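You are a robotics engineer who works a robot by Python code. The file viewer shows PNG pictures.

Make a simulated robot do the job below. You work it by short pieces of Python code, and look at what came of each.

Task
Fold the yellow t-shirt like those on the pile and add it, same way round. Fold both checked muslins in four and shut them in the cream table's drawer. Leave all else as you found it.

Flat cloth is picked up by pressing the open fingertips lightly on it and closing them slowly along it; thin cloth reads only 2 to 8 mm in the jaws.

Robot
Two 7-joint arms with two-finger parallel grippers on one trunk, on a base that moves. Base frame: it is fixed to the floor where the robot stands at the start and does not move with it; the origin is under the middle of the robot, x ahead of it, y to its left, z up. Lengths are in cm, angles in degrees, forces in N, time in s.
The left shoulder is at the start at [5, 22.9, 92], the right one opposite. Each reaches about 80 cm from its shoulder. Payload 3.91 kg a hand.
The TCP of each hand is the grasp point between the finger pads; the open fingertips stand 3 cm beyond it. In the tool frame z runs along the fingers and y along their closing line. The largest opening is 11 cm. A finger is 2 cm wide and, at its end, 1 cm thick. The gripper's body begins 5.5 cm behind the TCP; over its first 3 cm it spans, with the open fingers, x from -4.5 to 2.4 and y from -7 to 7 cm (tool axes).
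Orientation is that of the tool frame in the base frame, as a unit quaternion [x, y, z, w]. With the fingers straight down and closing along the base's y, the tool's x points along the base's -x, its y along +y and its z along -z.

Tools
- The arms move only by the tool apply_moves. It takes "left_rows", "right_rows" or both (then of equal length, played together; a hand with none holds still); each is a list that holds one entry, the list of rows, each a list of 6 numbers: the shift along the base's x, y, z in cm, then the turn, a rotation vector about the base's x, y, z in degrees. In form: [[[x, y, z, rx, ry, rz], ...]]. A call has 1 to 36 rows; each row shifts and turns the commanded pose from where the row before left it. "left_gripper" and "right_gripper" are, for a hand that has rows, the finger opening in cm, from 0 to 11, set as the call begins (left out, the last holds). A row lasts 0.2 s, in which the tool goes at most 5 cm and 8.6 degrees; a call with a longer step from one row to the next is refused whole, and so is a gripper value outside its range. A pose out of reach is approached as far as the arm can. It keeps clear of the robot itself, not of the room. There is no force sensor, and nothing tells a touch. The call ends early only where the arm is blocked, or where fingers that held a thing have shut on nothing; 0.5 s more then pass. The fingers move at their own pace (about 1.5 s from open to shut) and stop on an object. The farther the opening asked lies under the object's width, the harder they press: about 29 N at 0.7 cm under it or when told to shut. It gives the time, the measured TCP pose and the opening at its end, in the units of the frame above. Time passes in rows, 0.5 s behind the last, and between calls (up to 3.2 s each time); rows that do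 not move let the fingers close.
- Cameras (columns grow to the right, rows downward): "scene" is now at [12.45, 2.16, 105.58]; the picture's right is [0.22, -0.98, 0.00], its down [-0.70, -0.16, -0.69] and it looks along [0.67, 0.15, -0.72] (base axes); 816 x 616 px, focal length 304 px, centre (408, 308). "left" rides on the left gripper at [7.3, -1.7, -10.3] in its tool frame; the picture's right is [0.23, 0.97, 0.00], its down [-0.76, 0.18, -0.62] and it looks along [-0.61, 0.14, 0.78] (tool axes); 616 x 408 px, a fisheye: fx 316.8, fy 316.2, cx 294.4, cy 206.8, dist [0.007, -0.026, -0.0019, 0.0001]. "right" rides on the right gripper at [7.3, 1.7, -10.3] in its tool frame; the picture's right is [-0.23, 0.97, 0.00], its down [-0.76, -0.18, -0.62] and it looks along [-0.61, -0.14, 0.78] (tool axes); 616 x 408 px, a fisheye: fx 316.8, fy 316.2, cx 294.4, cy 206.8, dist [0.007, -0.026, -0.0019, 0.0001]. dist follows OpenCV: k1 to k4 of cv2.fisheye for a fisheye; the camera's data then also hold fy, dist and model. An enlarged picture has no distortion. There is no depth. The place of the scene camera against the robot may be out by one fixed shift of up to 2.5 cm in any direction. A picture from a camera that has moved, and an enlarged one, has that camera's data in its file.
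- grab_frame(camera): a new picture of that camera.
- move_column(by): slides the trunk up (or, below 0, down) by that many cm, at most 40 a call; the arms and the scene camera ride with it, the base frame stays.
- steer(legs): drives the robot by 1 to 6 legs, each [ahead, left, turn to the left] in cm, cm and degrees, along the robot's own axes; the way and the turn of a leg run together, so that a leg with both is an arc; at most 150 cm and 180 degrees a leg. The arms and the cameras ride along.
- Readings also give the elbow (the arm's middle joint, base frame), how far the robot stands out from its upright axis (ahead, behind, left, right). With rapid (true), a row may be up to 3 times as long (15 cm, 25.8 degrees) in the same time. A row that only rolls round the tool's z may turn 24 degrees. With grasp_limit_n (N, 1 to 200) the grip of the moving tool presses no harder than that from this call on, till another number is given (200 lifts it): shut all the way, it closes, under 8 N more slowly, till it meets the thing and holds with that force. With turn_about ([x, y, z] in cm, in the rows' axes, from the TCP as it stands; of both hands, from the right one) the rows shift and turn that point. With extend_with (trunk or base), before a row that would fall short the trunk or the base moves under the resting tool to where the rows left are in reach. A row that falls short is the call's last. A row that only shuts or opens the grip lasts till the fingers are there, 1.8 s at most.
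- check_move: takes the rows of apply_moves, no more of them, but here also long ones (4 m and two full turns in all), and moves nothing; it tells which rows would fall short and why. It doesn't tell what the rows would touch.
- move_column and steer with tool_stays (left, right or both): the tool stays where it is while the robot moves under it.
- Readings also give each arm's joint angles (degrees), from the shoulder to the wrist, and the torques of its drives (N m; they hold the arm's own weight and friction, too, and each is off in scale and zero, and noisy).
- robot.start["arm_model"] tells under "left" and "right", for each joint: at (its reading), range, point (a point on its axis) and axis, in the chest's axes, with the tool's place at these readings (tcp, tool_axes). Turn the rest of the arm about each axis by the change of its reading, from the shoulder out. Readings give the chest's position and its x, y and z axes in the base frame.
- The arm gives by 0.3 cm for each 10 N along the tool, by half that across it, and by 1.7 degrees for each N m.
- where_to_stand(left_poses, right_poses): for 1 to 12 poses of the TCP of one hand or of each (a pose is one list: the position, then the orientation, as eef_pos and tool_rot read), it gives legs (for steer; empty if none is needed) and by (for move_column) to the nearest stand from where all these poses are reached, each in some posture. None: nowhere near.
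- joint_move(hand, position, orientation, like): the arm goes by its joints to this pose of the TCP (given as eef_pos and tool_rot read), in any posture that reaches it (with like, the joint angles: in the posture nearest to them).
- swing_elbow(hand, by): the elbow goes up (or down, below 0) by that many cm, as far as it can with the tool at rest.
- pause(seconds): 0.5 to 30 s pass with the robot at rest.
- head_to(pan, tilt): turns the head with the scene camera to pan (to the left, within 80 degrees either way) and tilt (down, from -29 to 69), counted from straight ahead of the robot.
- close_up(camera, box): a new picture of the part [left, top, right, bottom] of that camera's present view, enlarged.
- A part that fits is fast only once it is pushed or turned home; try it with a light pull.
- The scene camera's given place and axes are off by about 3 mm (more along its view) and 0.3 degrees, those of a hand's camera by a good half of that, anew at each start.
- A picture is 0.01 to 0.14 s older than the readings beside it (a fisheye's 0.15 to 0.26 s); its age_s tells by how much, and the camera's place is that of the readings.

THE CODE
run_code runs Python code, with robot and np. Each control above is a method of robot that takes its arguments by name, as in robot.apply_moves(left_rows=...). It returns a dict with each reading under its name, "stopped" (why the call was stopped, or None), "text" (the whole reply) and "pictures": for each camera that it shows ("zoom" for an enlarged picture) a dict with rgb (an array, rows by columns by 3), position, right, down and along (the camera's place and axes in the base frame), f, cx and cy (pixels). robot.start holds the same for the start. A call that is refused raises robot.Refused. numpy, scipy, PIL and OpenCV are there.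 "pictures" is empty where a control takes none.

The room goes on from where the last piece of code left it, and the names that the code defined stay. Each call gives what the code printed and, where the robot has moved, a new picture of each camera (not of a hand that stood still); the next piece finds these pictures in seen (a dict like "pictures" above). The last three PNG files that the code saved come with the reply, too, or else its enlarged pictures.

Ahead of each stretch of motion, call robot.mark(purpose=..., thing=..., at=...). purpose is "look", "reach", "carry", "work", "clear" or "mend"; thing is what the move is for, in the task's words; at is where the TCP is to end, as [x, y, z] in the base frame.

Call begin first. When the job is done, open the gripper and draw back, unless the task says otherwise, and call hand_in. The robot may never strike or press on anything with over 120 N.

Request:
begin()

```text
The code runs in /workdir/runs/start0.
clock: 0.0
left_eef_pos: [48.3, 32.53, 84.25]
left_tool_rot: [-0.002, 1.0, -0.003, -0.005]
left_finger_gap: 11.02
left_joint angles: [114.0, 55.8, -103.4, 90.1, -76.1, 96.9, -146.2]
left_joint torques: [12.5, -2.8, 6.39, -1.13, -0.02, 0.02, 0.05]
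left_elbow: [22.62, 47.39, 99.4]
right_eef_pos: [40.88, -7.79, 90.36]
right_tool_rot: [0.001, 1.0, 0.003, -0.001]
right_finger_gap: 11.02
right_joint angles: [112.7, 27.8, -86.2, 99.1, -67.4, 100.3, -105.9]
right_joint torques: [12.42, 0.24, 4.39, -0.91, -0.13, -0.29, 0.08]
right_elbow: [31.09, -35.58, 103.1]
trunk travel left (down, up): [-14.0, 36.3]
robot x, y, heading: [0.4, -0.11, 0.1]
stands out: [53.0, 30.0, 54.0, 42.0]
chest position: [-0.01, -0.01, 92.02]
chest axes: [[1.0, 0.0, 0.0], [0.0, 1.0, 0.0], [0.0, 0.0, 1.0]]
head pan, tilt: [12.8, 46.2]
at 0 s; pictures: scene, right, left
```

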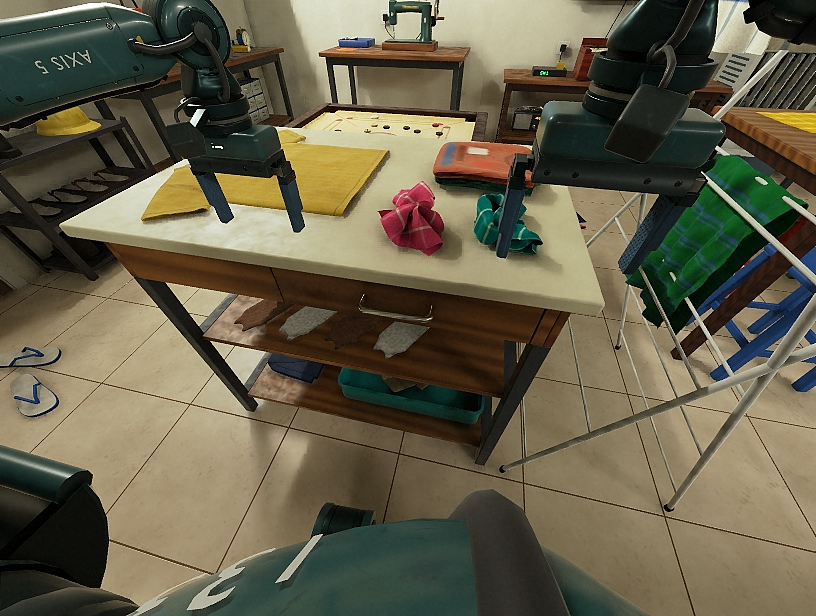

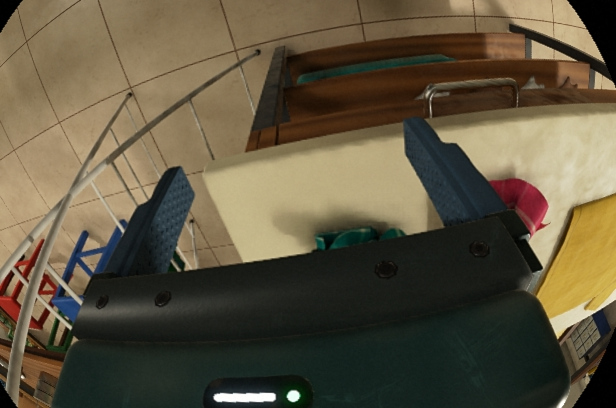

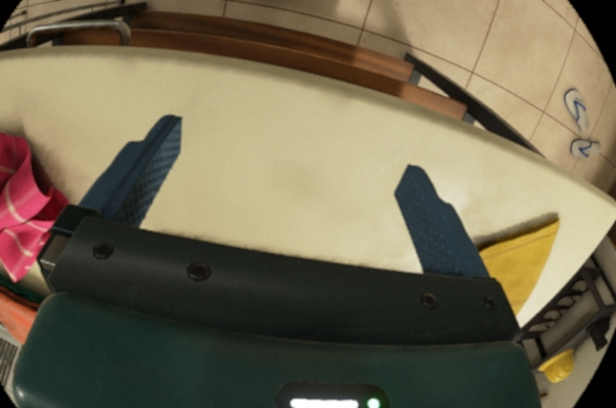

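```python
import json
print(robot.start.keys())
for k,v in robot.start.items():
    if k not in ('pictures',): print(k, v)
for k,p in robot.start['pictures'].items():
    print(k,{a:b for a,b in p.items() if a!='rgb'})
r=robot.close_up(camera='scene', box=[400,110,580,230])
r=robot.close_up(camera='scene', box=[110,100,410,260])
r=robot.close_up(camera='scene', box=[350,160,580,340])
```

```text
dict_keys(['stopped', 'text', 'clock', 'left_eef_pos', 'left_tool_rot', 'left_finger_gap', 'left_joint angles', 'left_joint torques', 'left_elbow', 'right_eef_pos', 'right_tool_rot', 'right_finger_gap', 'right_joint angles', 'right_joint torques', 'right_elbow', 'trunk travel left (down, up)', 'robot x, y, heading', 'stands out', 'chest position', 'chest axes', 'head pan, tilt', 'pictures', 'arm_model'])
stopped None
text clock: 0.0
left_eef_pos: [48.3, 32.53, 84.25]
left_tool_rot: [-0.002, 1.0, -0.003, -0.005]
left_finger_gap: 11.02
left_joint angles: [114.0, 55.8, -103.4, 90.1, -76.1, 96.9, -146.2]
left_joint torques: [12.5, -2.8, 6.39, -1.13, -0.02, 0.02, 0.05]
left_elbow: [22.62, 47.39, 99.4]
right_eef_pos: [40.88, -7.79, 90.36]
right_tool_rot: [0.001, 1.0, 0.003, -0.001]
right_finger_gap: 11.02
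right_joint angles: [112.7, 27.8, -86.2, 99.1, -67.4, 100.3, -105.9]
right_joint torques: [12.42, 0.24, 4.39, -0.91, -0.13, -0.29, 0.08]
right_elbow: [31.09, -35.58, 103.1]
trunk travel left (down, up): [-14.0, 36.3]
robot x, y, heading: [0.4, -0.11, 0.1]
stands out: [53.0, 30.0, 54.0, 42.0]
chest position: [-0.01, -0.01, 92.02]
chest axes: [[1.0, 0.0, 0.0], [0.0, 1.0, 0.0], [0.0, 0.0, 1.0]]
head pan, tilt: [12.8, 46.2]
clock 0.0
left_eef_pos [48.3, 32.53, 84.25]
left_tool_rot [-0.002, 1.0, -0.003, -0.005]
left_finger_gap 11.02
left_joint angles [114.0, 55.8, -103.4, 90.1, -76.1, 96.9, -146.2]
left_joint torques [12.5, -2.8, 6.39, -1.13, -0.02, 0.02, 0.05]
left_elbow [22.62, 47.39, 99.4]
right_eef_pos [40.88, -7.79, 90.36]
right_tool_rot [0.001, 1.0, 0.003, -0.001]
right_finger_gap 11.02
right_joint angles [112.7, 27.8, -86.2, 99.1, -67.4, 100.3, -105.9]
right_joint torques [12.42, 0.24, 4.39, -0.91, -0.13, -0.29, 0.08]
right_elbow [31.09, -35.58, 103.1]
trunk travel left (down, up) [-14.0, 36.3]
robot x, y, heading [0.4, -0.11, 0.1]
stands out [53.0, 30.0, 54.0, 42.0]
chest position [-0.01, -0.01, 92.02]
chest axes [[1.0, 0.0, 0.0], [0.0, 1.0, 0.0], [0.0, 0.0, 1.0]]
head pan, tilt [12.8, 46.2]
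arm_model {'left': {'at': [114.0, 55.76, -103.42, 90.15, -76.13, 96.9, -146.21], 'range': [[-66.0, 170.0], [-23.0, 147.0], [-147.0, 147.0], [2.0, 144.0], [-164.0, 164.0], [-115.0, 115.0], [-172.0, 172.0]], 'point': [[5.0, 16.46, 0.0], [5.0, 22.9, 0.0], [9.78, 30.59, 2.13], [22.59, 47.43, 7.32], [31.57, 43.81, 8.88], [48.45, 32.6, 11.22], [48.4, 32.58, 5.72]], 'axis': [[0.0, -1.0, 0.0], [-0.4067, 0.0, 0.9136], [-0.514, -0.8267, -0.2288], [0.2204, 0.1305, -0.9666], [-0.8277, 0.5493, -0.1145], [0.5538, 0.8326, -0.0092], [0.0098, 0.0046, 0.9999]], 'slides': [False, False, False, False, False, False, False], 'tcp': [48.27, 32.52, -7.78], 'tool_axes': [[-0.9999, -0.0027, 0.0098], [-0.0028, 1.0, -0.0045], [-0.0098, -0.0046, -0.9999]]}, 'right': {'at': [112.71, 27.85, -86.2, 99.11, -67.36, 100.32, -105.86], 'range': [[-66.0, 170.0], [-23.0, 147.0], [-147.0, 147.0], [2.0, 144.0], [-164.0, 164.0], [-115.0, 115.0], [-172.0, 172.0]], 'point': [[5.0, -16.46, 0.0], [5.0, -22.9, 0.0], [12.59, -27.24, 3.17], [31.09, -35.62, 11.06], [35.43, -27.19, 13.58], [40.94, -7.91, 17.33], [40.93, -7.88, 11.83]], 'axis': [[0.0, -1.0, 0.0], [0.386, 0.0, -0.9225], [0.8156, -0.4671, 0.3413], [-0.4137, -0.0585, 0.9085], [0.2702, 0.9451, 0.184], [-0.9616, 0.2743, 0.0034], [-0.002, 0.0057, -1.0]], 'slides': [False, False, False, False, False, False, False], 'tcp': [40.9, -7.8, -1.67], 'tool_axes': [[-1.0, 0.001, 0.002], [0.001, 1.0, 0.0057], [-0.002, 0.0057, -1.0]]}}
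scene {'position': array([ 12.45,   2.16, 105.58]), 'right': array([ 0.221 , -0.9753,  0.    ]), 'down': array([-0.7045, -0.1596, -0.6916]), 'along': array([ 0.6745,  0.1528, -0.7223]), 'f': 303.6, 'cx': 408.0, 'cy': 308.0, 'age_s': 0.03}
right {'position': array([ 33.69,  -6.16, 100.75]), 'right': array([0.2281, 0.9736, 0.0048]), 'down': array([ 0.7625, -0.1817,  0.621 ]), 'along': array([ 0.6054, -0.138 , -0.7838]), 'f': 316.8, 'cx': 294.4, 'cy': 206.8, 'fy': 316.2, 'dist': array([ 0.007 , -0.026 , -0.0019,  0.0001]), 'model': 'fisheye', 'age_s': 0.175}
left {'position': array([41.07, 30.8 , 94.61]), 'right': array([-0.23  ,  0.9732, -0.0025]), 'down': array([0.7669, 0.1828, 0.6153]), 'along': array([ 0.5992,  0.1396, -0.7883]), 'f': 316.8, 'cx': 294.4, 'cy': 206.8, 'fy': 316.2, 'dist': array([ 0.007 , -0.026 , -0.0019,  0.0001]), 'model': 'fisheye', 'age_s': 0.195}
at 0 s; pictures: 002_zoom.png, 003_zoom.png, 004_zoom.png
```

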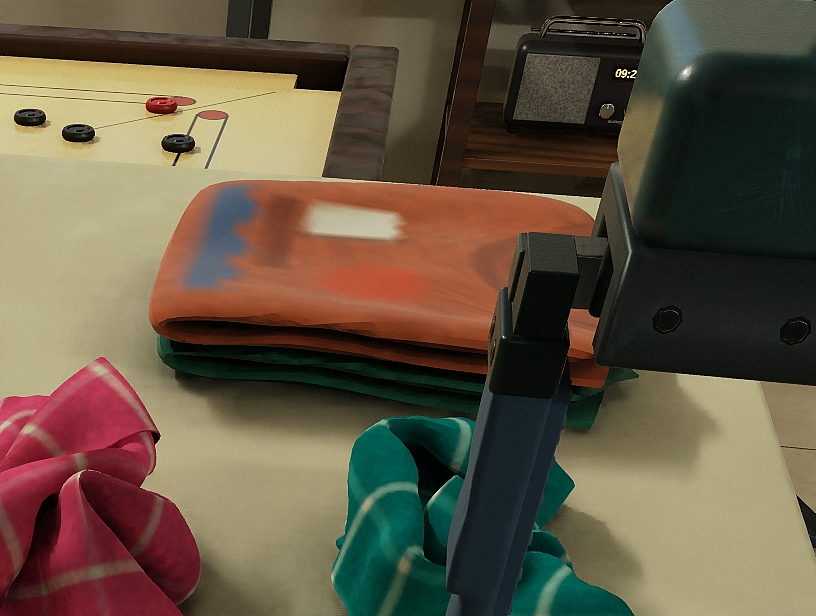

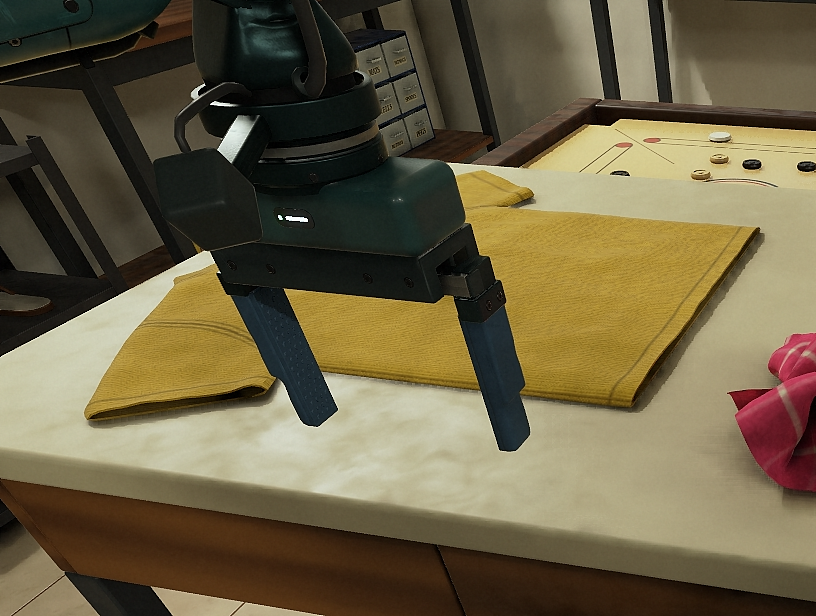

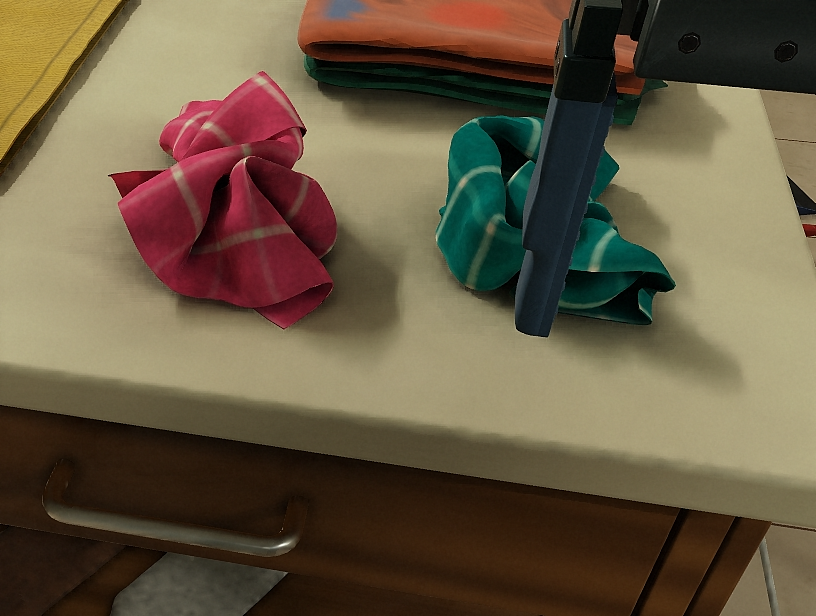

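```python
import cv2
from PIL import Image, ImageDraw
from scipy.spatial.transform import Rotation as Rot
np.set_printoptions(precision=2, suppress=True)
def ray(p,u,v):
    if p.get('model')=='fisheye':
        K=np.array([[p['f'],0,p['cx']],[0,p['fy'],p['cy']],[0,0,1.]])
        x=(u-p['cx'])/p['f']; y=(v-p['cy'])/p['fy']
        td=np.hypot(x,y); k=p['dist']; t=td
        for _ in range(20):
            t-= (t*(1+k[0]*t**2+k[1]*t**4+k[2]*t**6+k[3]*t**8)-td)/(1+3*k[0]*t**2+5*k[1]*t**4+7*k[2]*t**6+9*k[3]*t**8)
        s=np.sin(t)/max(td,1e-9)
        d=x*s*np.array(p['right'])+y*s*np.array(p['down'])+np.cos(t)*np.array(p['along'])
    else:
        d=(u-p['cx'])/p['f']*np.array(p['right'])+(v-p['cy'])/p.get('fy',p['f'])*np.array(p['down'])+np.array(p['along'])
    return np.array(p['position'],float), d/np.linalg.norm(d)
def onz(p,u,v,z):
    o,d=ray(p,u,v); return o+d*(z-o[2])/d[2]
def proj(p,P):
    P=np.asarray(P,float); q=P-np.array(p['position'])
    x=q@np.array(p['right']); y=q@np.array(p['down']); z=q@np.array(p['along'])
    if p.get('model')=='fisheye':
        r=np.hypot(x,y); t=np.arctan2(r,z); k=p['dist']
        td=t*(1+k[0]*t**2+k[1]*t**4+k[2]*t**6+k[3]*t**8)
        s=td/np.maximum(r,1e-9)
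        return np.stack([p['cx']+p['f']*x*s,p['cy']+p['fy']*y*s],-1)
    z=np.maximum(z,1e-3)
    return np.stack([p['cx']+p['f']*x/z,p['cy']+p.get('fy',p['f'])*y/z],-1)
def tri(*obs):
    A=np.zeros((3,3));b=np.zeros(3);R=[]
    for p,u,v in obs:
        o,d=ray(p,u,v);M=np.eye(3)-np.outer(d,d);A+=M;b+=M@o;R.append((o,M))
    X=np.linalg.solve(A,b)
    return X,[round(float(np.linalg.norm(M@(X-o))),2) for o,M in R]
def topview(p,z,x0,x1,y0,y1,s=10,name=None,grid=5):
    xs=x1-(np.arange(int((x1-x0)*s))+.5)/s; ys=y1-(np.arange(int((y1-y0)*s))+.5)/s
    X,Y=np.meshgrid(xs,ys,indexing='ij')
    uv=proj(p,np.stack([X,Y,np.full_like(X,z)],-1)).astype(np.float32)
    im=cv2.remap(np.ascontiguousarray(p['rgb']),uv[...,0],uv[...,1],cv2.INTER_CUBIC)
    if name:
        I=Image.fromarray(im);D=ImageDraw.Draw(I,'RGBA')
        if grid:
            for x in np.arange(np.ceil(x0/grid)*grid,x1,grid):
                D.line([(0,(x1-x)*s),(I.width,(x1-x)*s)],fill=(0,0,255,60));D.text((2,(x1-x)*s-10),'%d'%x,fill=(255,255,255,255))
            for y in np.arange(np.ceil(y0/grid)*grid,y1,grid):
                D.line([((y1-y)*s,0),((y1-y)*s,I.height)],fill=(0,0,255,60));D.text(((y1-y)*s+2,2),'%d'%y,fill=(255,255,255,255))
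        I.save(name)
    return im
S0=robot.start['pictures']
print(tri((S0['scene'],603,305),(S0['right'],203,171)))
print(tri((S0['scene'],141,220),(S0['left'],559,220)))
print(tri((S0['scene'],60,226),(S0['left'],616,205)))
for c in ['right','left']:
    Image.fromarray(S0[c]['rgb']).resize((1232,816),Image.BICUBIC).save(c+'.png')
r=robot.close_up(camera='scene', box=[600,80,816,350])
Image.fromarray(r['pictures']['zoom']['rgb']).save('z.png')
print({a:b for a,b in r['pictures']['zoom'].items() if a!='rgb'})
```

```text
(array([ 46.77, -17.76,  75.77]), [0.23, 0.23])
(array([50.13, 60.24, 76.79]), [0.1, 0.1])
(array([45.72, 73.41, 76.13]), [0.38, 0.38])
{'position': array([ 12.45,   2.16, 105.58]), 'right': array([ 0.22, -0.98,  0.  ]), 'down': array([-0.7 , -0.16, -0.69]), 'along': array([ 0.67,  0.15, -0.72]), 'f': 692.6, 'cx': -114.8, 'cy': 520.2, 'age_s': 0.03}
at 0 s; pictures: right.png, left.png, z.png
```

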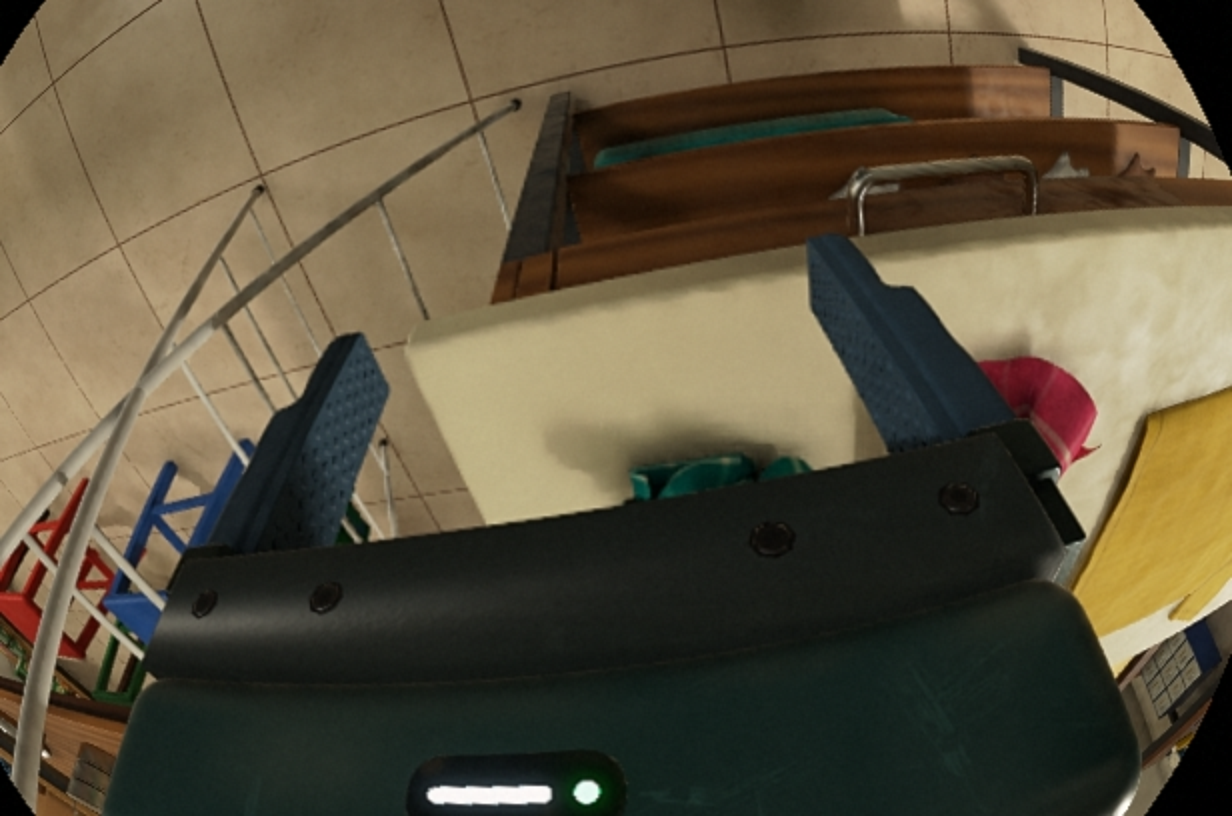

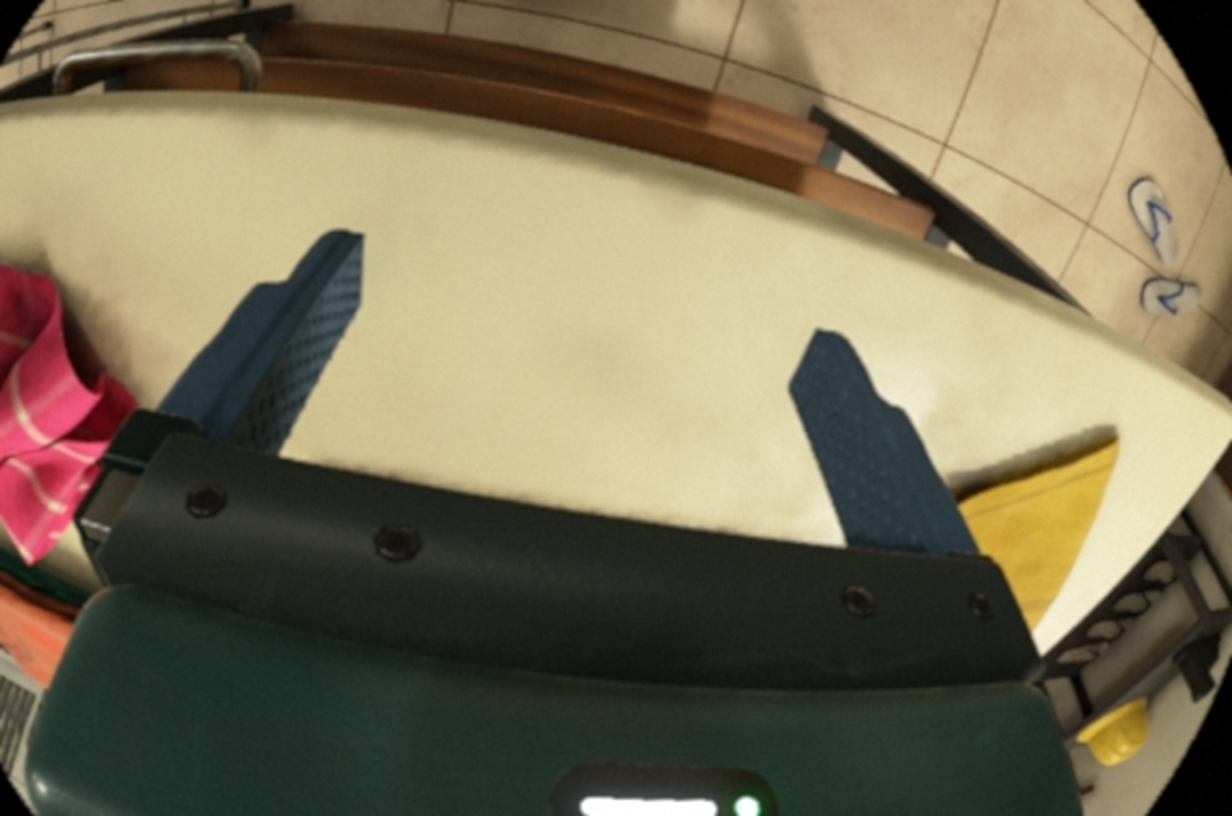

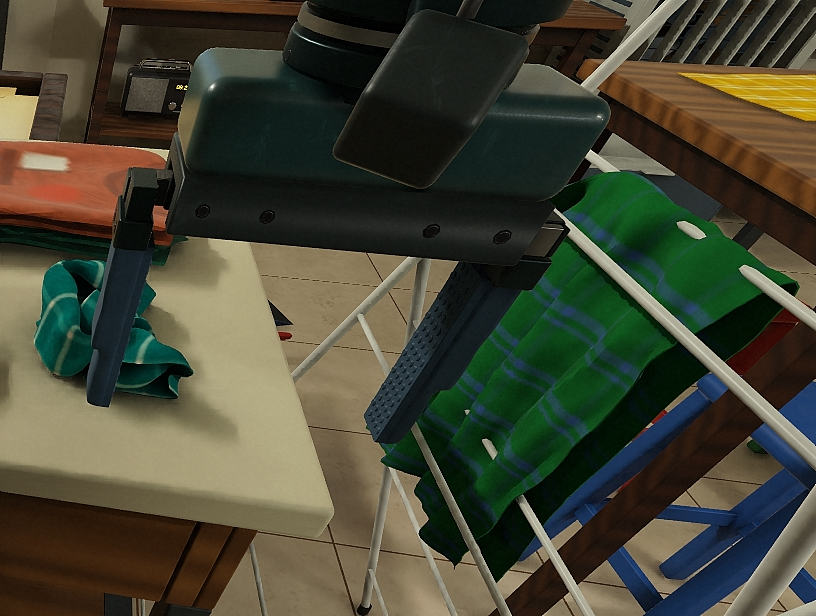

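```python
p=S0['scene']
for uv in [(502,468),(668,508),(618,348),(481,463),(250,409)]:
    print(uv,onz(p,*uv,0))
print(tri((p,502,468),(S0['right'],258,52)))
print(tri((p,668,508),(S0['right'],130,94)))
print('cross',tri((p,768,371),(S0['right'],70,196)))
print('cross',tri((p,728,381),(S0['right'],105,164)))
topview(p,76,35,115,-30,85,s=9,name='top.png');
r=robot.close_up(camera='scene', box=[616,0,816,200])
Image.fromarray(r['pictures']['zoom']['rgb']).save('z.png')
```

```text
(502, 468) [ 48.56 -20.5    0.  ]
(668, 508) [ 48.27 -68.43   0.  ]
(618, 348) [107.79 -68.3    0.  ]
(481, 463) [ 48.58 -13.86   0.  ]
(250, 409) [48.49 69.48  0.  ]
(array([ 49.24, -21.07,  -2.12]), [0.12, 0.12])
(array([ 48.6 , -69.25,  -0.99]), [0.13, 0.13])
cross (array([ 50.02, -47.61,  64.97]), [0.74, 0.74])
cross (array([ 47.89, -40.8 ,  62.67]), [0.84, 0.84])
at 0 s; pictures: top.png, z.png
```

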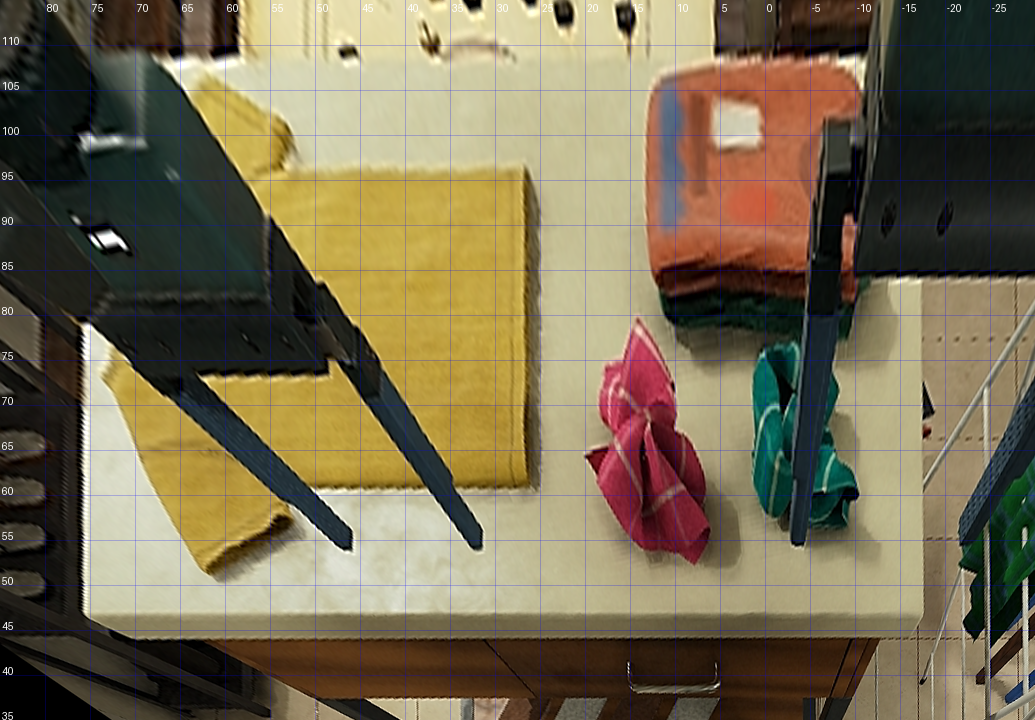

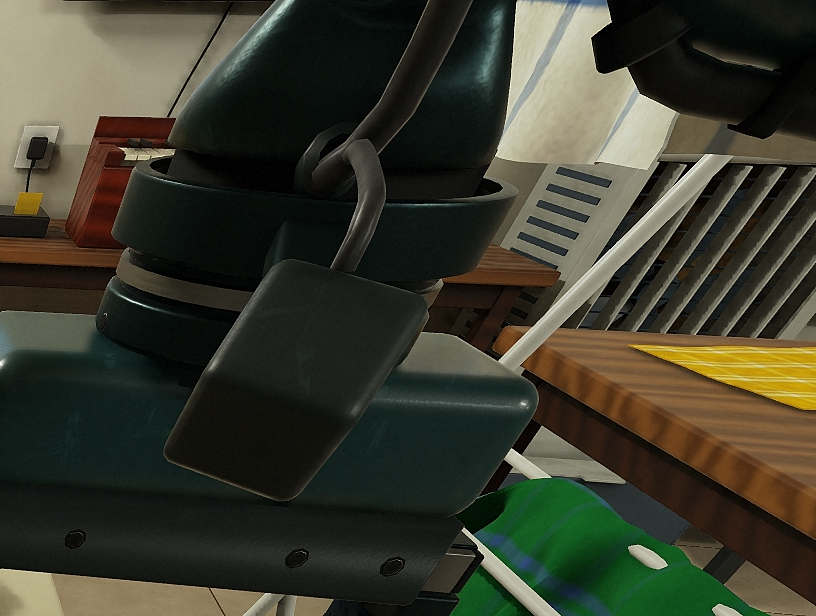

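```python
robot.mark(purpose="look", thing="yellow t-shirt and pile", at=[48.3,32.5,108])
r=robot.move_column(by=24)
print(r['text'])
p=robot.grab_frame(camera='scene')['pictures']['scene']
S1=p
topview(p,76.5,35,115,-30,85,s=9,name='top.png');
```

```text
clock: 3.6
left_eef_pos: [48.25, 32.51, 108.19]
left_tool_rot: [-0.002, 1.0, -0.003, -0.005]
left_finger_gap: 11.02
left_joint angles: [113.9, 55.8, -103.3, 90.2, -76.2, 96.9, -146.1]
left_joint torques: [12.85, -3.15, 6.97, -1.39, 0.05, 0.1, 0.03]
left_elbow: [22.59, 47.5, 123.3]
right_eef_pos: [40.9, -7.81, 114.29]
right_tool_rot: [0.001, 1.0, 0.003, -0.002]
right_finger_gap: 11.02
right_joint angles: [112.6, 27.8, -86.2, 99.2, -67.4, 100.3, -105.8]
right_joint torques: [13.0, -0.29, 5.12, -0.78, -0.04, -0.18, 0.02]
right_elbow: [31.09, -35.6, 127.09]
trunk travel left (down, up): [-38.0, 12.3]
robot x, y, heading: [0.4, -0.11, 0.1]
stands out: [53.0, 30.0, 54.0, 42.0]
chest position: [0.02, 0.0, 116.05]
chest axes: [[1.0, 0.0, -0.0001], [0.0, 1.0, 0.0], [0.0001, 0.0, 1.0]]
head pan, tilt: [12.8, 46.2]
at 4 s; pictures: scene, right, left, top.png
```

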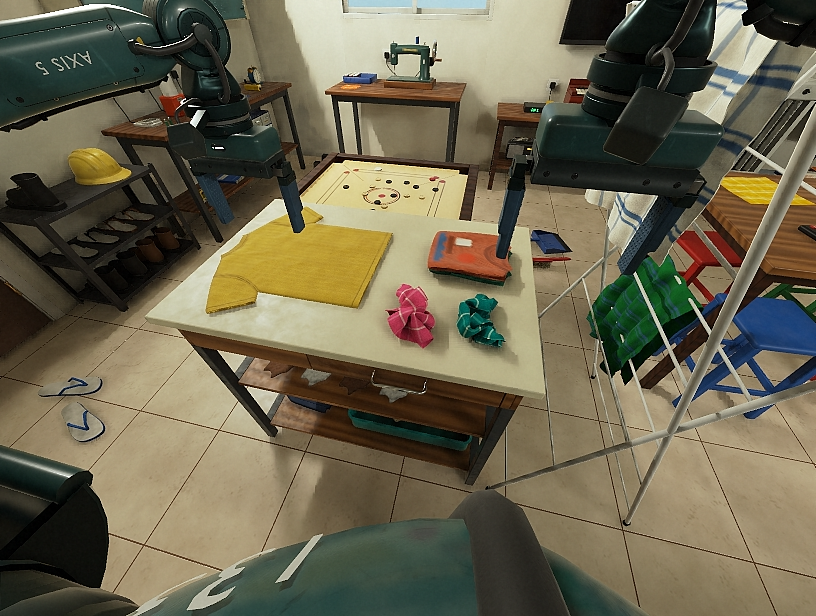

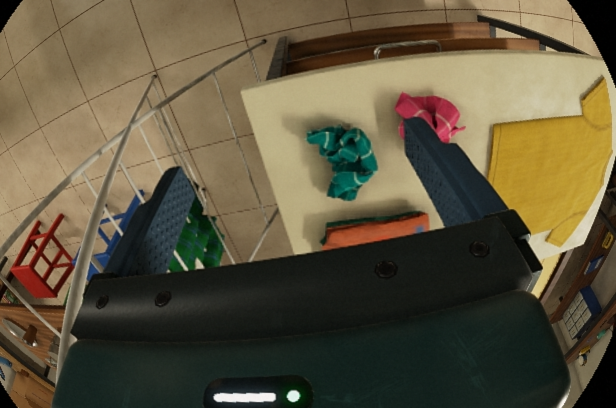

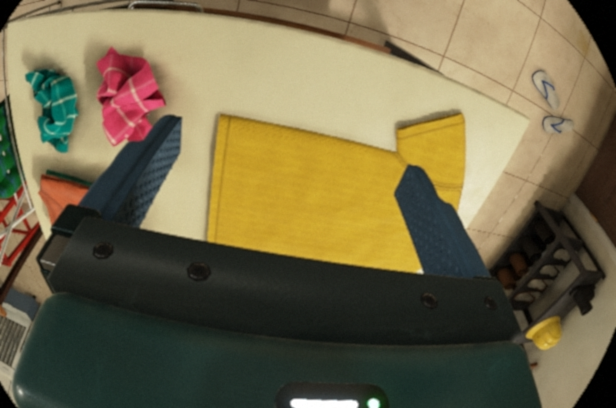

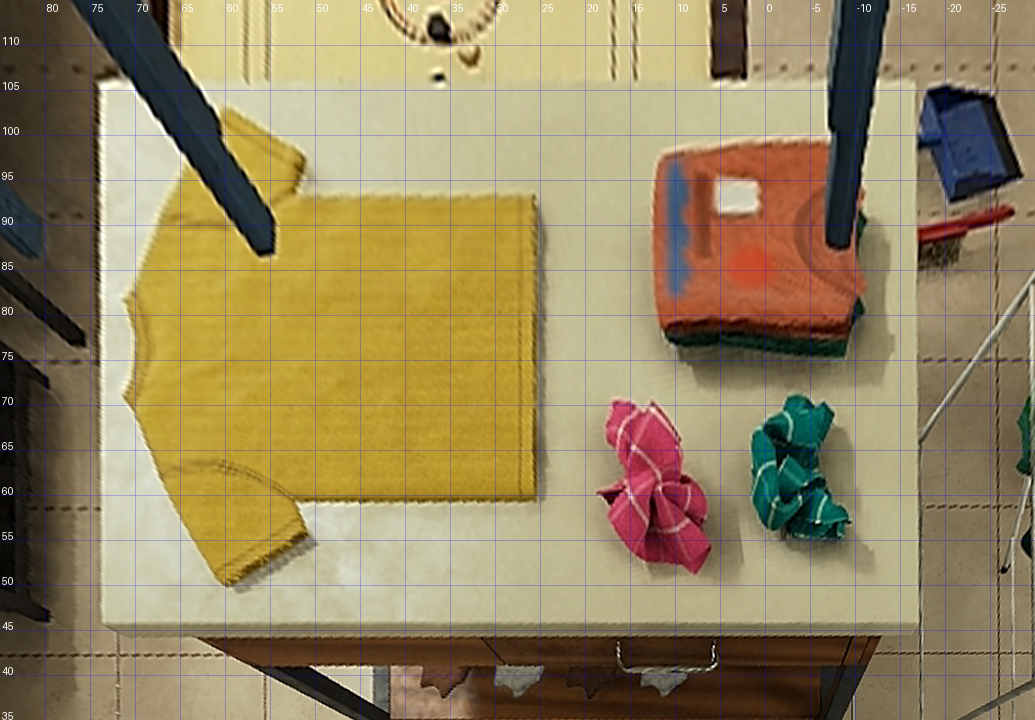

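```python
H1=dict(seen)
def zoom(box,name=None,cam='scene'):
    z=robot.close_up(camera=cam, box=[int(b) for b in box])['pictures']['zoom']
    if name: Image.fromarray(z['rgb']).save(name)
    return z
Zp=zoom([410,210,546,312],'pile.png')
Zs=zoom([190,180,410,346],'shirt.png')
Zm=zoom([375,265,515,370],'mus.png')
```

```text
at 4 s; pictures: pile.png, shirt.png, mus.png
```

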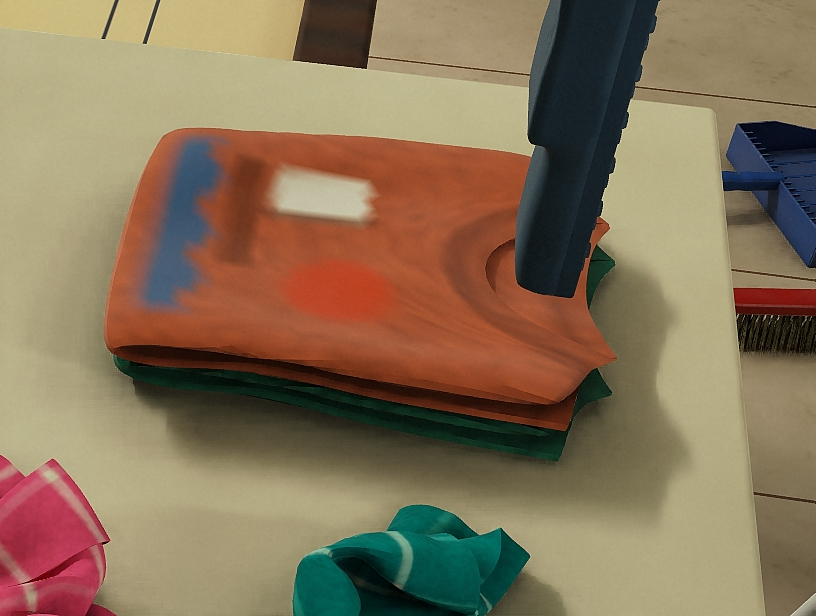

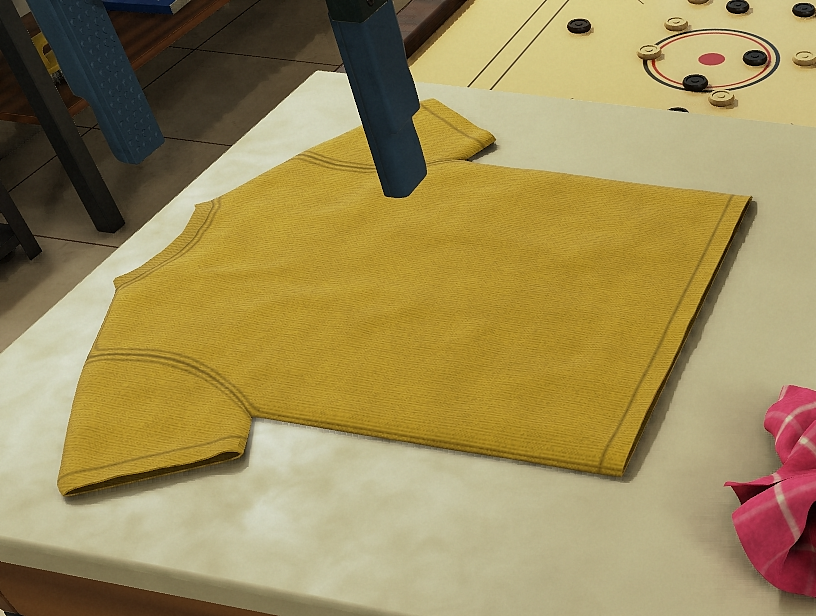

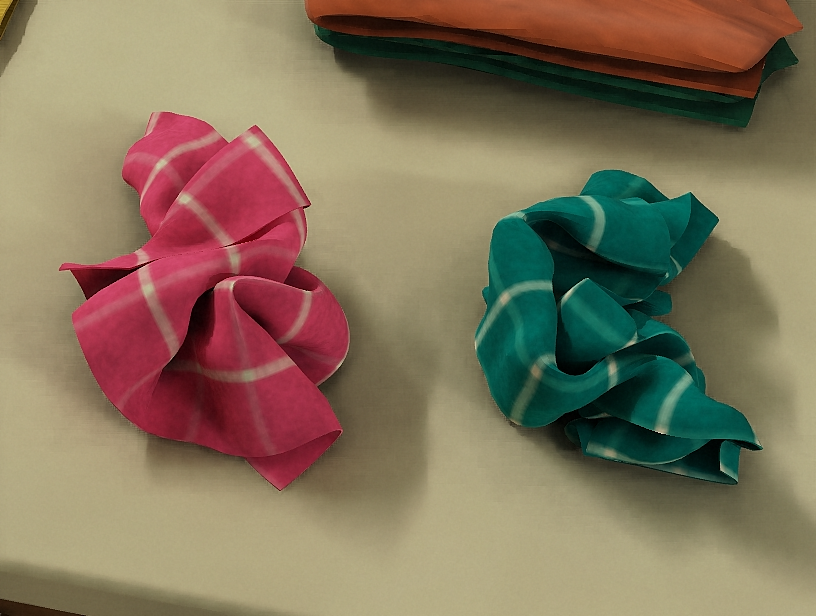

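```python
ZL=zoom([190,70,550,260],'zl.png','left')
ZR=zoom([220,20,616,280],'zr.png','right')
def tips(hand,r):
    P=np.array(r[hand+'_eef_pos']);R=Rot.from_quat(r[hand+'_tool_rot']).as_matrix();g=r[hand+'_finger_gap']/2
    return [P+R@np.array([x,s*(g+t),3]) for s in(1,-1) for x,t in [(1,0),(1,1),(-1,1),(-1,0)]]
st=robot.grab_frame(camera='scene')
print(st.keys())
R1=r
ims=[]
for box,h in [([200,185,320,245],'left'),([480,220,660,290],'right')]:
    z=zoom(box); I=Image.fromarray(z['rgb']);D=ImageDraw.Draw(I)
    for t in tips(h,R1):
        u,v=proj(z,t);D.ellipse([u-2,v-2,u+2,v+2],fill=(255,0,0))
    ims.append(np.array(I)); globals()['Zt_'+h]=z
print([i.shape for i in ims])
W=max(i.shape[1] for i in ims)
Image.fromarray(np.vstack([np.pad(i,((0,0),(0,W-i.shape[1]),(0,0))) for i in ims])).save('tips.png')
```

```text
dict_keys(['stopped', 'text', 'taken', 'pictures'])
[(616, 816, 3), (616, 816, 3)]
at 4 s; pictures: zl.png, zr.png, tips.png
```

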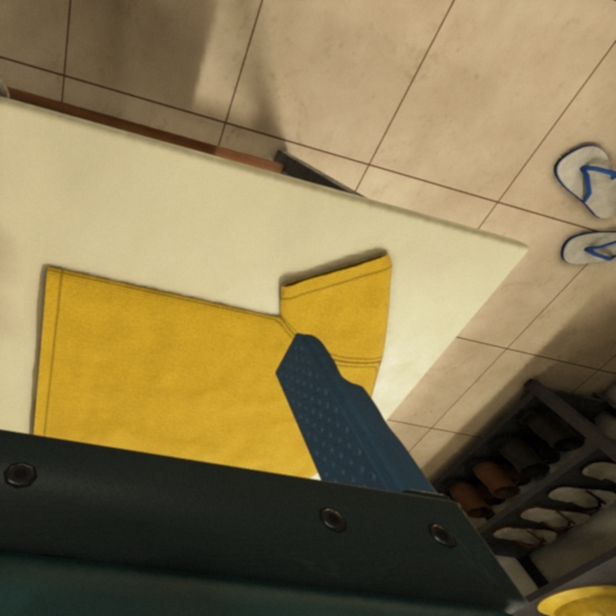

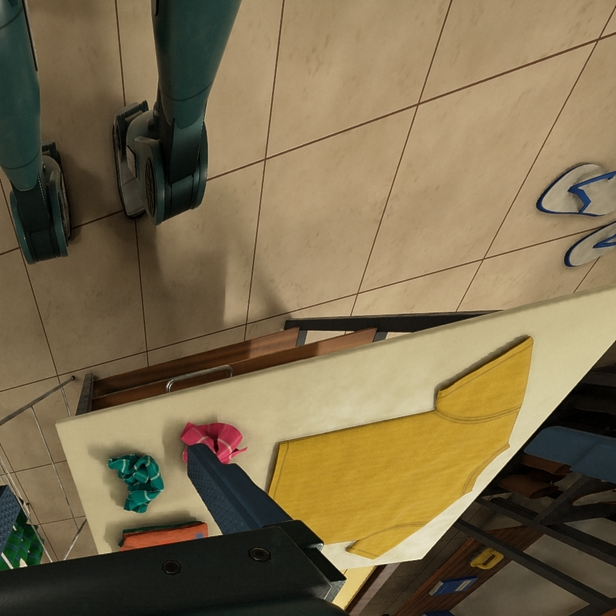

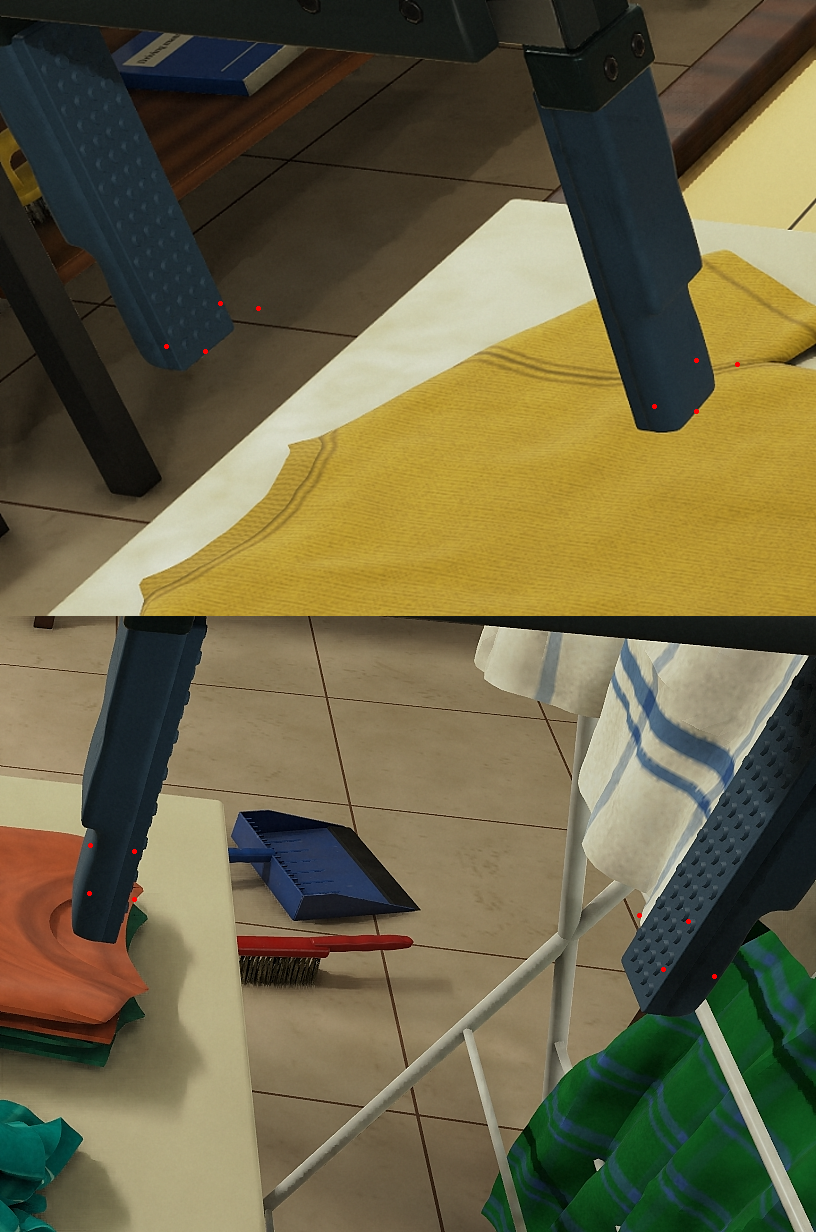

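```python
from scipy.optimize import least_squares
def sh(p,d):
    q=dict(p);q['position']=np.array(p['position'])+d;return q
tl=tips('left',R1);tr_=tips('right',R1)
# order: +y finger: (x=1 inner near),(outer near),(outer far),(inner far); then -y finger
fix=[(Zt_left,tl[0],(182,370)),(Zt_left,tl[3],(233,327)),(Zt_left,tl[5],(678,432)),(Zt_left,tl[6],(715,388)),(Zt_left,tl[4],(638,428)),
(Zt_right,tr_[0],(116,326)),(Zt_right,tr_[1],(74,321)),(Zt_right,tr_[7],(622,342)),(Zt_right,tr_[4],(647,399))]
feat={'hemN':[(Zs,623,473),(ZL,47,266),(ZR,279,443)],'tipN':[(Zs,62,494),(ZL,390,256),(ZR,532,338),(S0['left'],558,219)],'slN':[(Zs,243,451),(ZL,281,287),(ZR,438,392)],
'pitN':[(Zs,252,415),(ZL,280,317),(ZR,436,410)],'colN':[(Zs,114,279),(ZR,509,445)],'colF':[(Zs,196,204),(ZR,471,489)],'tipF':[(Zs,432,99),(ZR,372,558)],'slF':[(Zs,495,140),(ZR,347,549)]}
def res(d):
    out=[]
    for z,P,uv in fix:
        o,dd=ray(sh(z,d),*uv);v=P-o;out+=list(v-dd*(v@dd))
    for k,ob in feat.items():
        ob2=[(sh(p,d) if p is Zs else p,u,v) for p,u,v in ob]
        X,_=tri(*ob2)
        for p,u,v in ob2:
            o,dd=ray(p,u,v);w=X-o;out+=list(w-dd*(w@dd))
    return np.array(out)
s=least_squares(res,np.zeros(3));print(s.x,np.abs(s.fun).max(),np.std(s.fun))
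for k,ob in feat.items():
    print(k,tri(*[(sh(p,s.x) if p is Zs else p,u,v) for p,u,v in ob]), tri(*ob[1:])[0] if len(ob)>2 else '')
dS=s.x
```

```text
[ 0.79 -0.21  0.46] 0.6419360657303379 0.2104756556726303
hemN (array([58.61, 24.25, 78.89]), [0.03, 0.54, 0.52]) [58.6  24.27 78.9 ]
tipN (array([49.61, 58.06, 78.44]), [0.06, 0.44, 0.92, 0.54]) [49.61 58.   78.52]
slN (array([54.93, 48.35, 79.32]), [0.16, 0.43, 0.59]) [54.88 48.12 79.67]
pitN (array([58.23, 49.82, 79.21]), [0.2, 0.45, 0.64]) [58.13 49.53 79.65]
colN (array([70.63, 69.87, 78.01]), [0.18, 0.18]) 
colF (array([81.13, 69.65, 78.1 ]), [0.15, 0.15]) 
tipF (array([102.88,  59.05,  77.53]), [0.15, 0.15]) 
slF (array([95.6 , 49.22, 78.55]), [0.19, 0.19])
at 4 s; pictures: none, as the robot has not moved
```

```python
import os
print(os.listdir('.'))
I=Image.open('003_zoom.png');print(I.info)
def res2(d):
    out=[]
    for z,P,uv in fix:
        o,dd=ray(sh(z,d),*uv);v=P-o;out+=list(v-dd*(v@dd))
    return np.array(out)
s2=least_squares(res2,np.zeros(3));print(s2.x,s2.fun.reshape(-1,3))
print({a:b for a,b in ZL.items() if a!='rgb'})
print({a:b for a,b in ZR.items() if a!='rgb'})
```

```text
['now.json', '.link', 'shirt.png', '.new', 'pile.png', 'top.png', 'tips.png', '.mark', 'mus.png', '.shown', 'z.png', 'printed.txt', 'zr.png', 'left.png', 'pics', 'zl.png', 'right.png']
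Traceback (most recent call last):
  File "code8", line 3, in <module>
    I=Image.open('003_zoom.png');print(I.info)
FileNotFoundError: [Errno 2] No such file or directory: '003_zoom.png'
at 4 s; pictures: none, as the robot has not moved
```

```python
def res2(d):
    out=[]
    for z,P,uv in fix:
        o,dd=ray(sh(z,d),*uv);v=P-o;out+=list(v-dd*(v@dd))
    return np.array(out)
s2=least_squares(res2,np.zeros(3));print(s2.x,s2.fun.reshape(-1,3))
print({a:b for a,b in ZL.items() if a!='rgb'})
print({a:b for a,b in ZR.items() if a!='rgb'})
def mkzoom(p,box):
    l,t,r_,b=box; k=min(816/(r_-l),616/(b-t))
    q={a:p[a] for a in('position','right','down','along')}
    q['f']=p['f']*k; q['cx']=408+(p['cx']-(l+r_)/2)*k; q['cy']=308+(p['cy']-(t+b)/2)*k
    return q
t=mkzoom(S1,[190,180,410,346]);print(t,Zs['f'],Zs['cx'],Zs['cy'])
Z3=mkzoom(S0['scene'],[110,100,410,260]);Z4=mkzoom(S0['scene'],[350,160,580,340]);Z2=mkzoom(S0['scene'],[400,110,580,230])
print('hemN',tri((Zs,623,473),(Z3,631,405)))
print('hemF',tri((Zs,751,197),(Z3,760,228)))
print('tipN',tri((Zs,62,494),(Z3,85,417)))
print('tipF',tri((Zs,432,99),(Z3,484,171)))
print('slF',tri((Zs,495,140),(Z3,533,195)))
print('pinkcorner',tri((Zm,280,490),(Z4,283,328)))
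print('pinkcorner2',tri((Zm,60,268),(Z4,109,174)))
print('teal',tri((Zm,738,484),(Z4,651,323)))
print('pile white',tri((Zp,270,207),(Z2,307,233)))
print('pile nearleft',tri((Zp,109,350),(Z2,155,328)))
print('pile nearright green',tri((Zp,559,460),(Z2,590,430)))
print('pile nearright orange low',tri((Zp,569,430),(Z2,604,386)))
```

```text
[ 0.72 -0.25  0.37] [[-0.13 -0.02 -0.21]
 [-0.08 -0.06 -0.2 ]
 [-0.16  0.03 -0.18]
 [-0.06 -0.04 -0.14]
 [-0.17  0.08 -0.15]
 [ 0.15 -0.02  0.22]
 [ 0.17  0.06  0.23]
 [ 0.13 -0.03  0.22]
 [ 0.15 -0.    0.21]]
{'position': array([ 41.05,  30.81, 118.56]), 'right': array([-0.23,  0.97, -0.  ]), 'down': array([0.77, 0.18, 0.61]), 'along': array([ 0.6 ,  0.14, -0.79]), 'f': 398.6, 'cx': 145.9, 'cy': 389.2, 'age_s': 0.203}
{'position': array([ 33.7 ,  -6.13, 124.69]), 'right': array([0.23, 0.97, 0.  ]), 'down': array([ 0.76, -0.18,  0.62]), 'along': array([ 0.6 , -0.14, -0.78]), 'f': 241.3, 'cx': 98.4, 'cy': 517.3, 'age_s': 0.183}
{'position': array([ 12.46,   2.16, 129.62]), 'right': array([ 0.22, -0.98,  0.  ]), 'down': array([-0.7 , -0.16, -0.69]), 'along': array([ 0.67,  0.15, -0.72]), 'f': 1126.0800000000002, 'cx': 808.5818181818181, 'cy': 474.9090909090909} 1125.9 808.6 474.9
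hemN (array([58.73, 24.9 , 77.41]), [0.02, 0.02])
hemF (array([91.4 , 24.93, 77.59]), [0.06, 0.06])
tipN (array([48.91, 58.44, 77.76]), [0.01, 0.01])
tipF (array([101.01,  58.33,  77.6 ]), [0.2, 0.2])
slF (array([95.37, 49.72, 77.53]), [0.01, 0.01])
pinkcorner (array([50.32,  7.49, 77.38]), [0.01, 0.01])
pinkcorner2 (array([56.44, 17.28, 80.47]), [0.02, 0.02])
teal (array([54.16, -8.64, 77.51]), [0.03, 0.03])
pile white (array([85.43,  5.1 , 80.48]), [0.08, 0.08])
pile nearleft (array([73.99, 10.71, 79.95]), [0.03, 0.03])
pile nearright green (array([74.42, -8.86, 77.1 ]), [0.03, 0.03])
pile nearright orange low (array([73.72, -8.77, 79.39]), [0.03, 0.03])
at 4 s; pictures: none, as the robot has not moved
```

```python
dS=np.array([0.75,-0.24,0.4])
ZL2=zoom([0,0,616,408],'zl.png','left')
ZR2=zoom([0,0,616,408],'zr.png','right')
topview(sh(Zp,dS),80.8,68,100,-16,18,s=25,name='top.png',grid=2);
print({a:b for a,b in ZL2.items() if a!='rgb'})
```

```text
{'position': array([ 41.05,  30.81, 118.56]), 'right': array([-0.23,  0.97, -0.  ]), 'down': array([0.77, 0.18, 0.61]), 'along': array([ 0.6 ,  0.14, -0.79]), 'f': 143.6, 'cx': 307.8, 'cy': 307.8, 'age_s': 0.203}
at 4 s; pictures: zl.png, zr.png, top.png
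```

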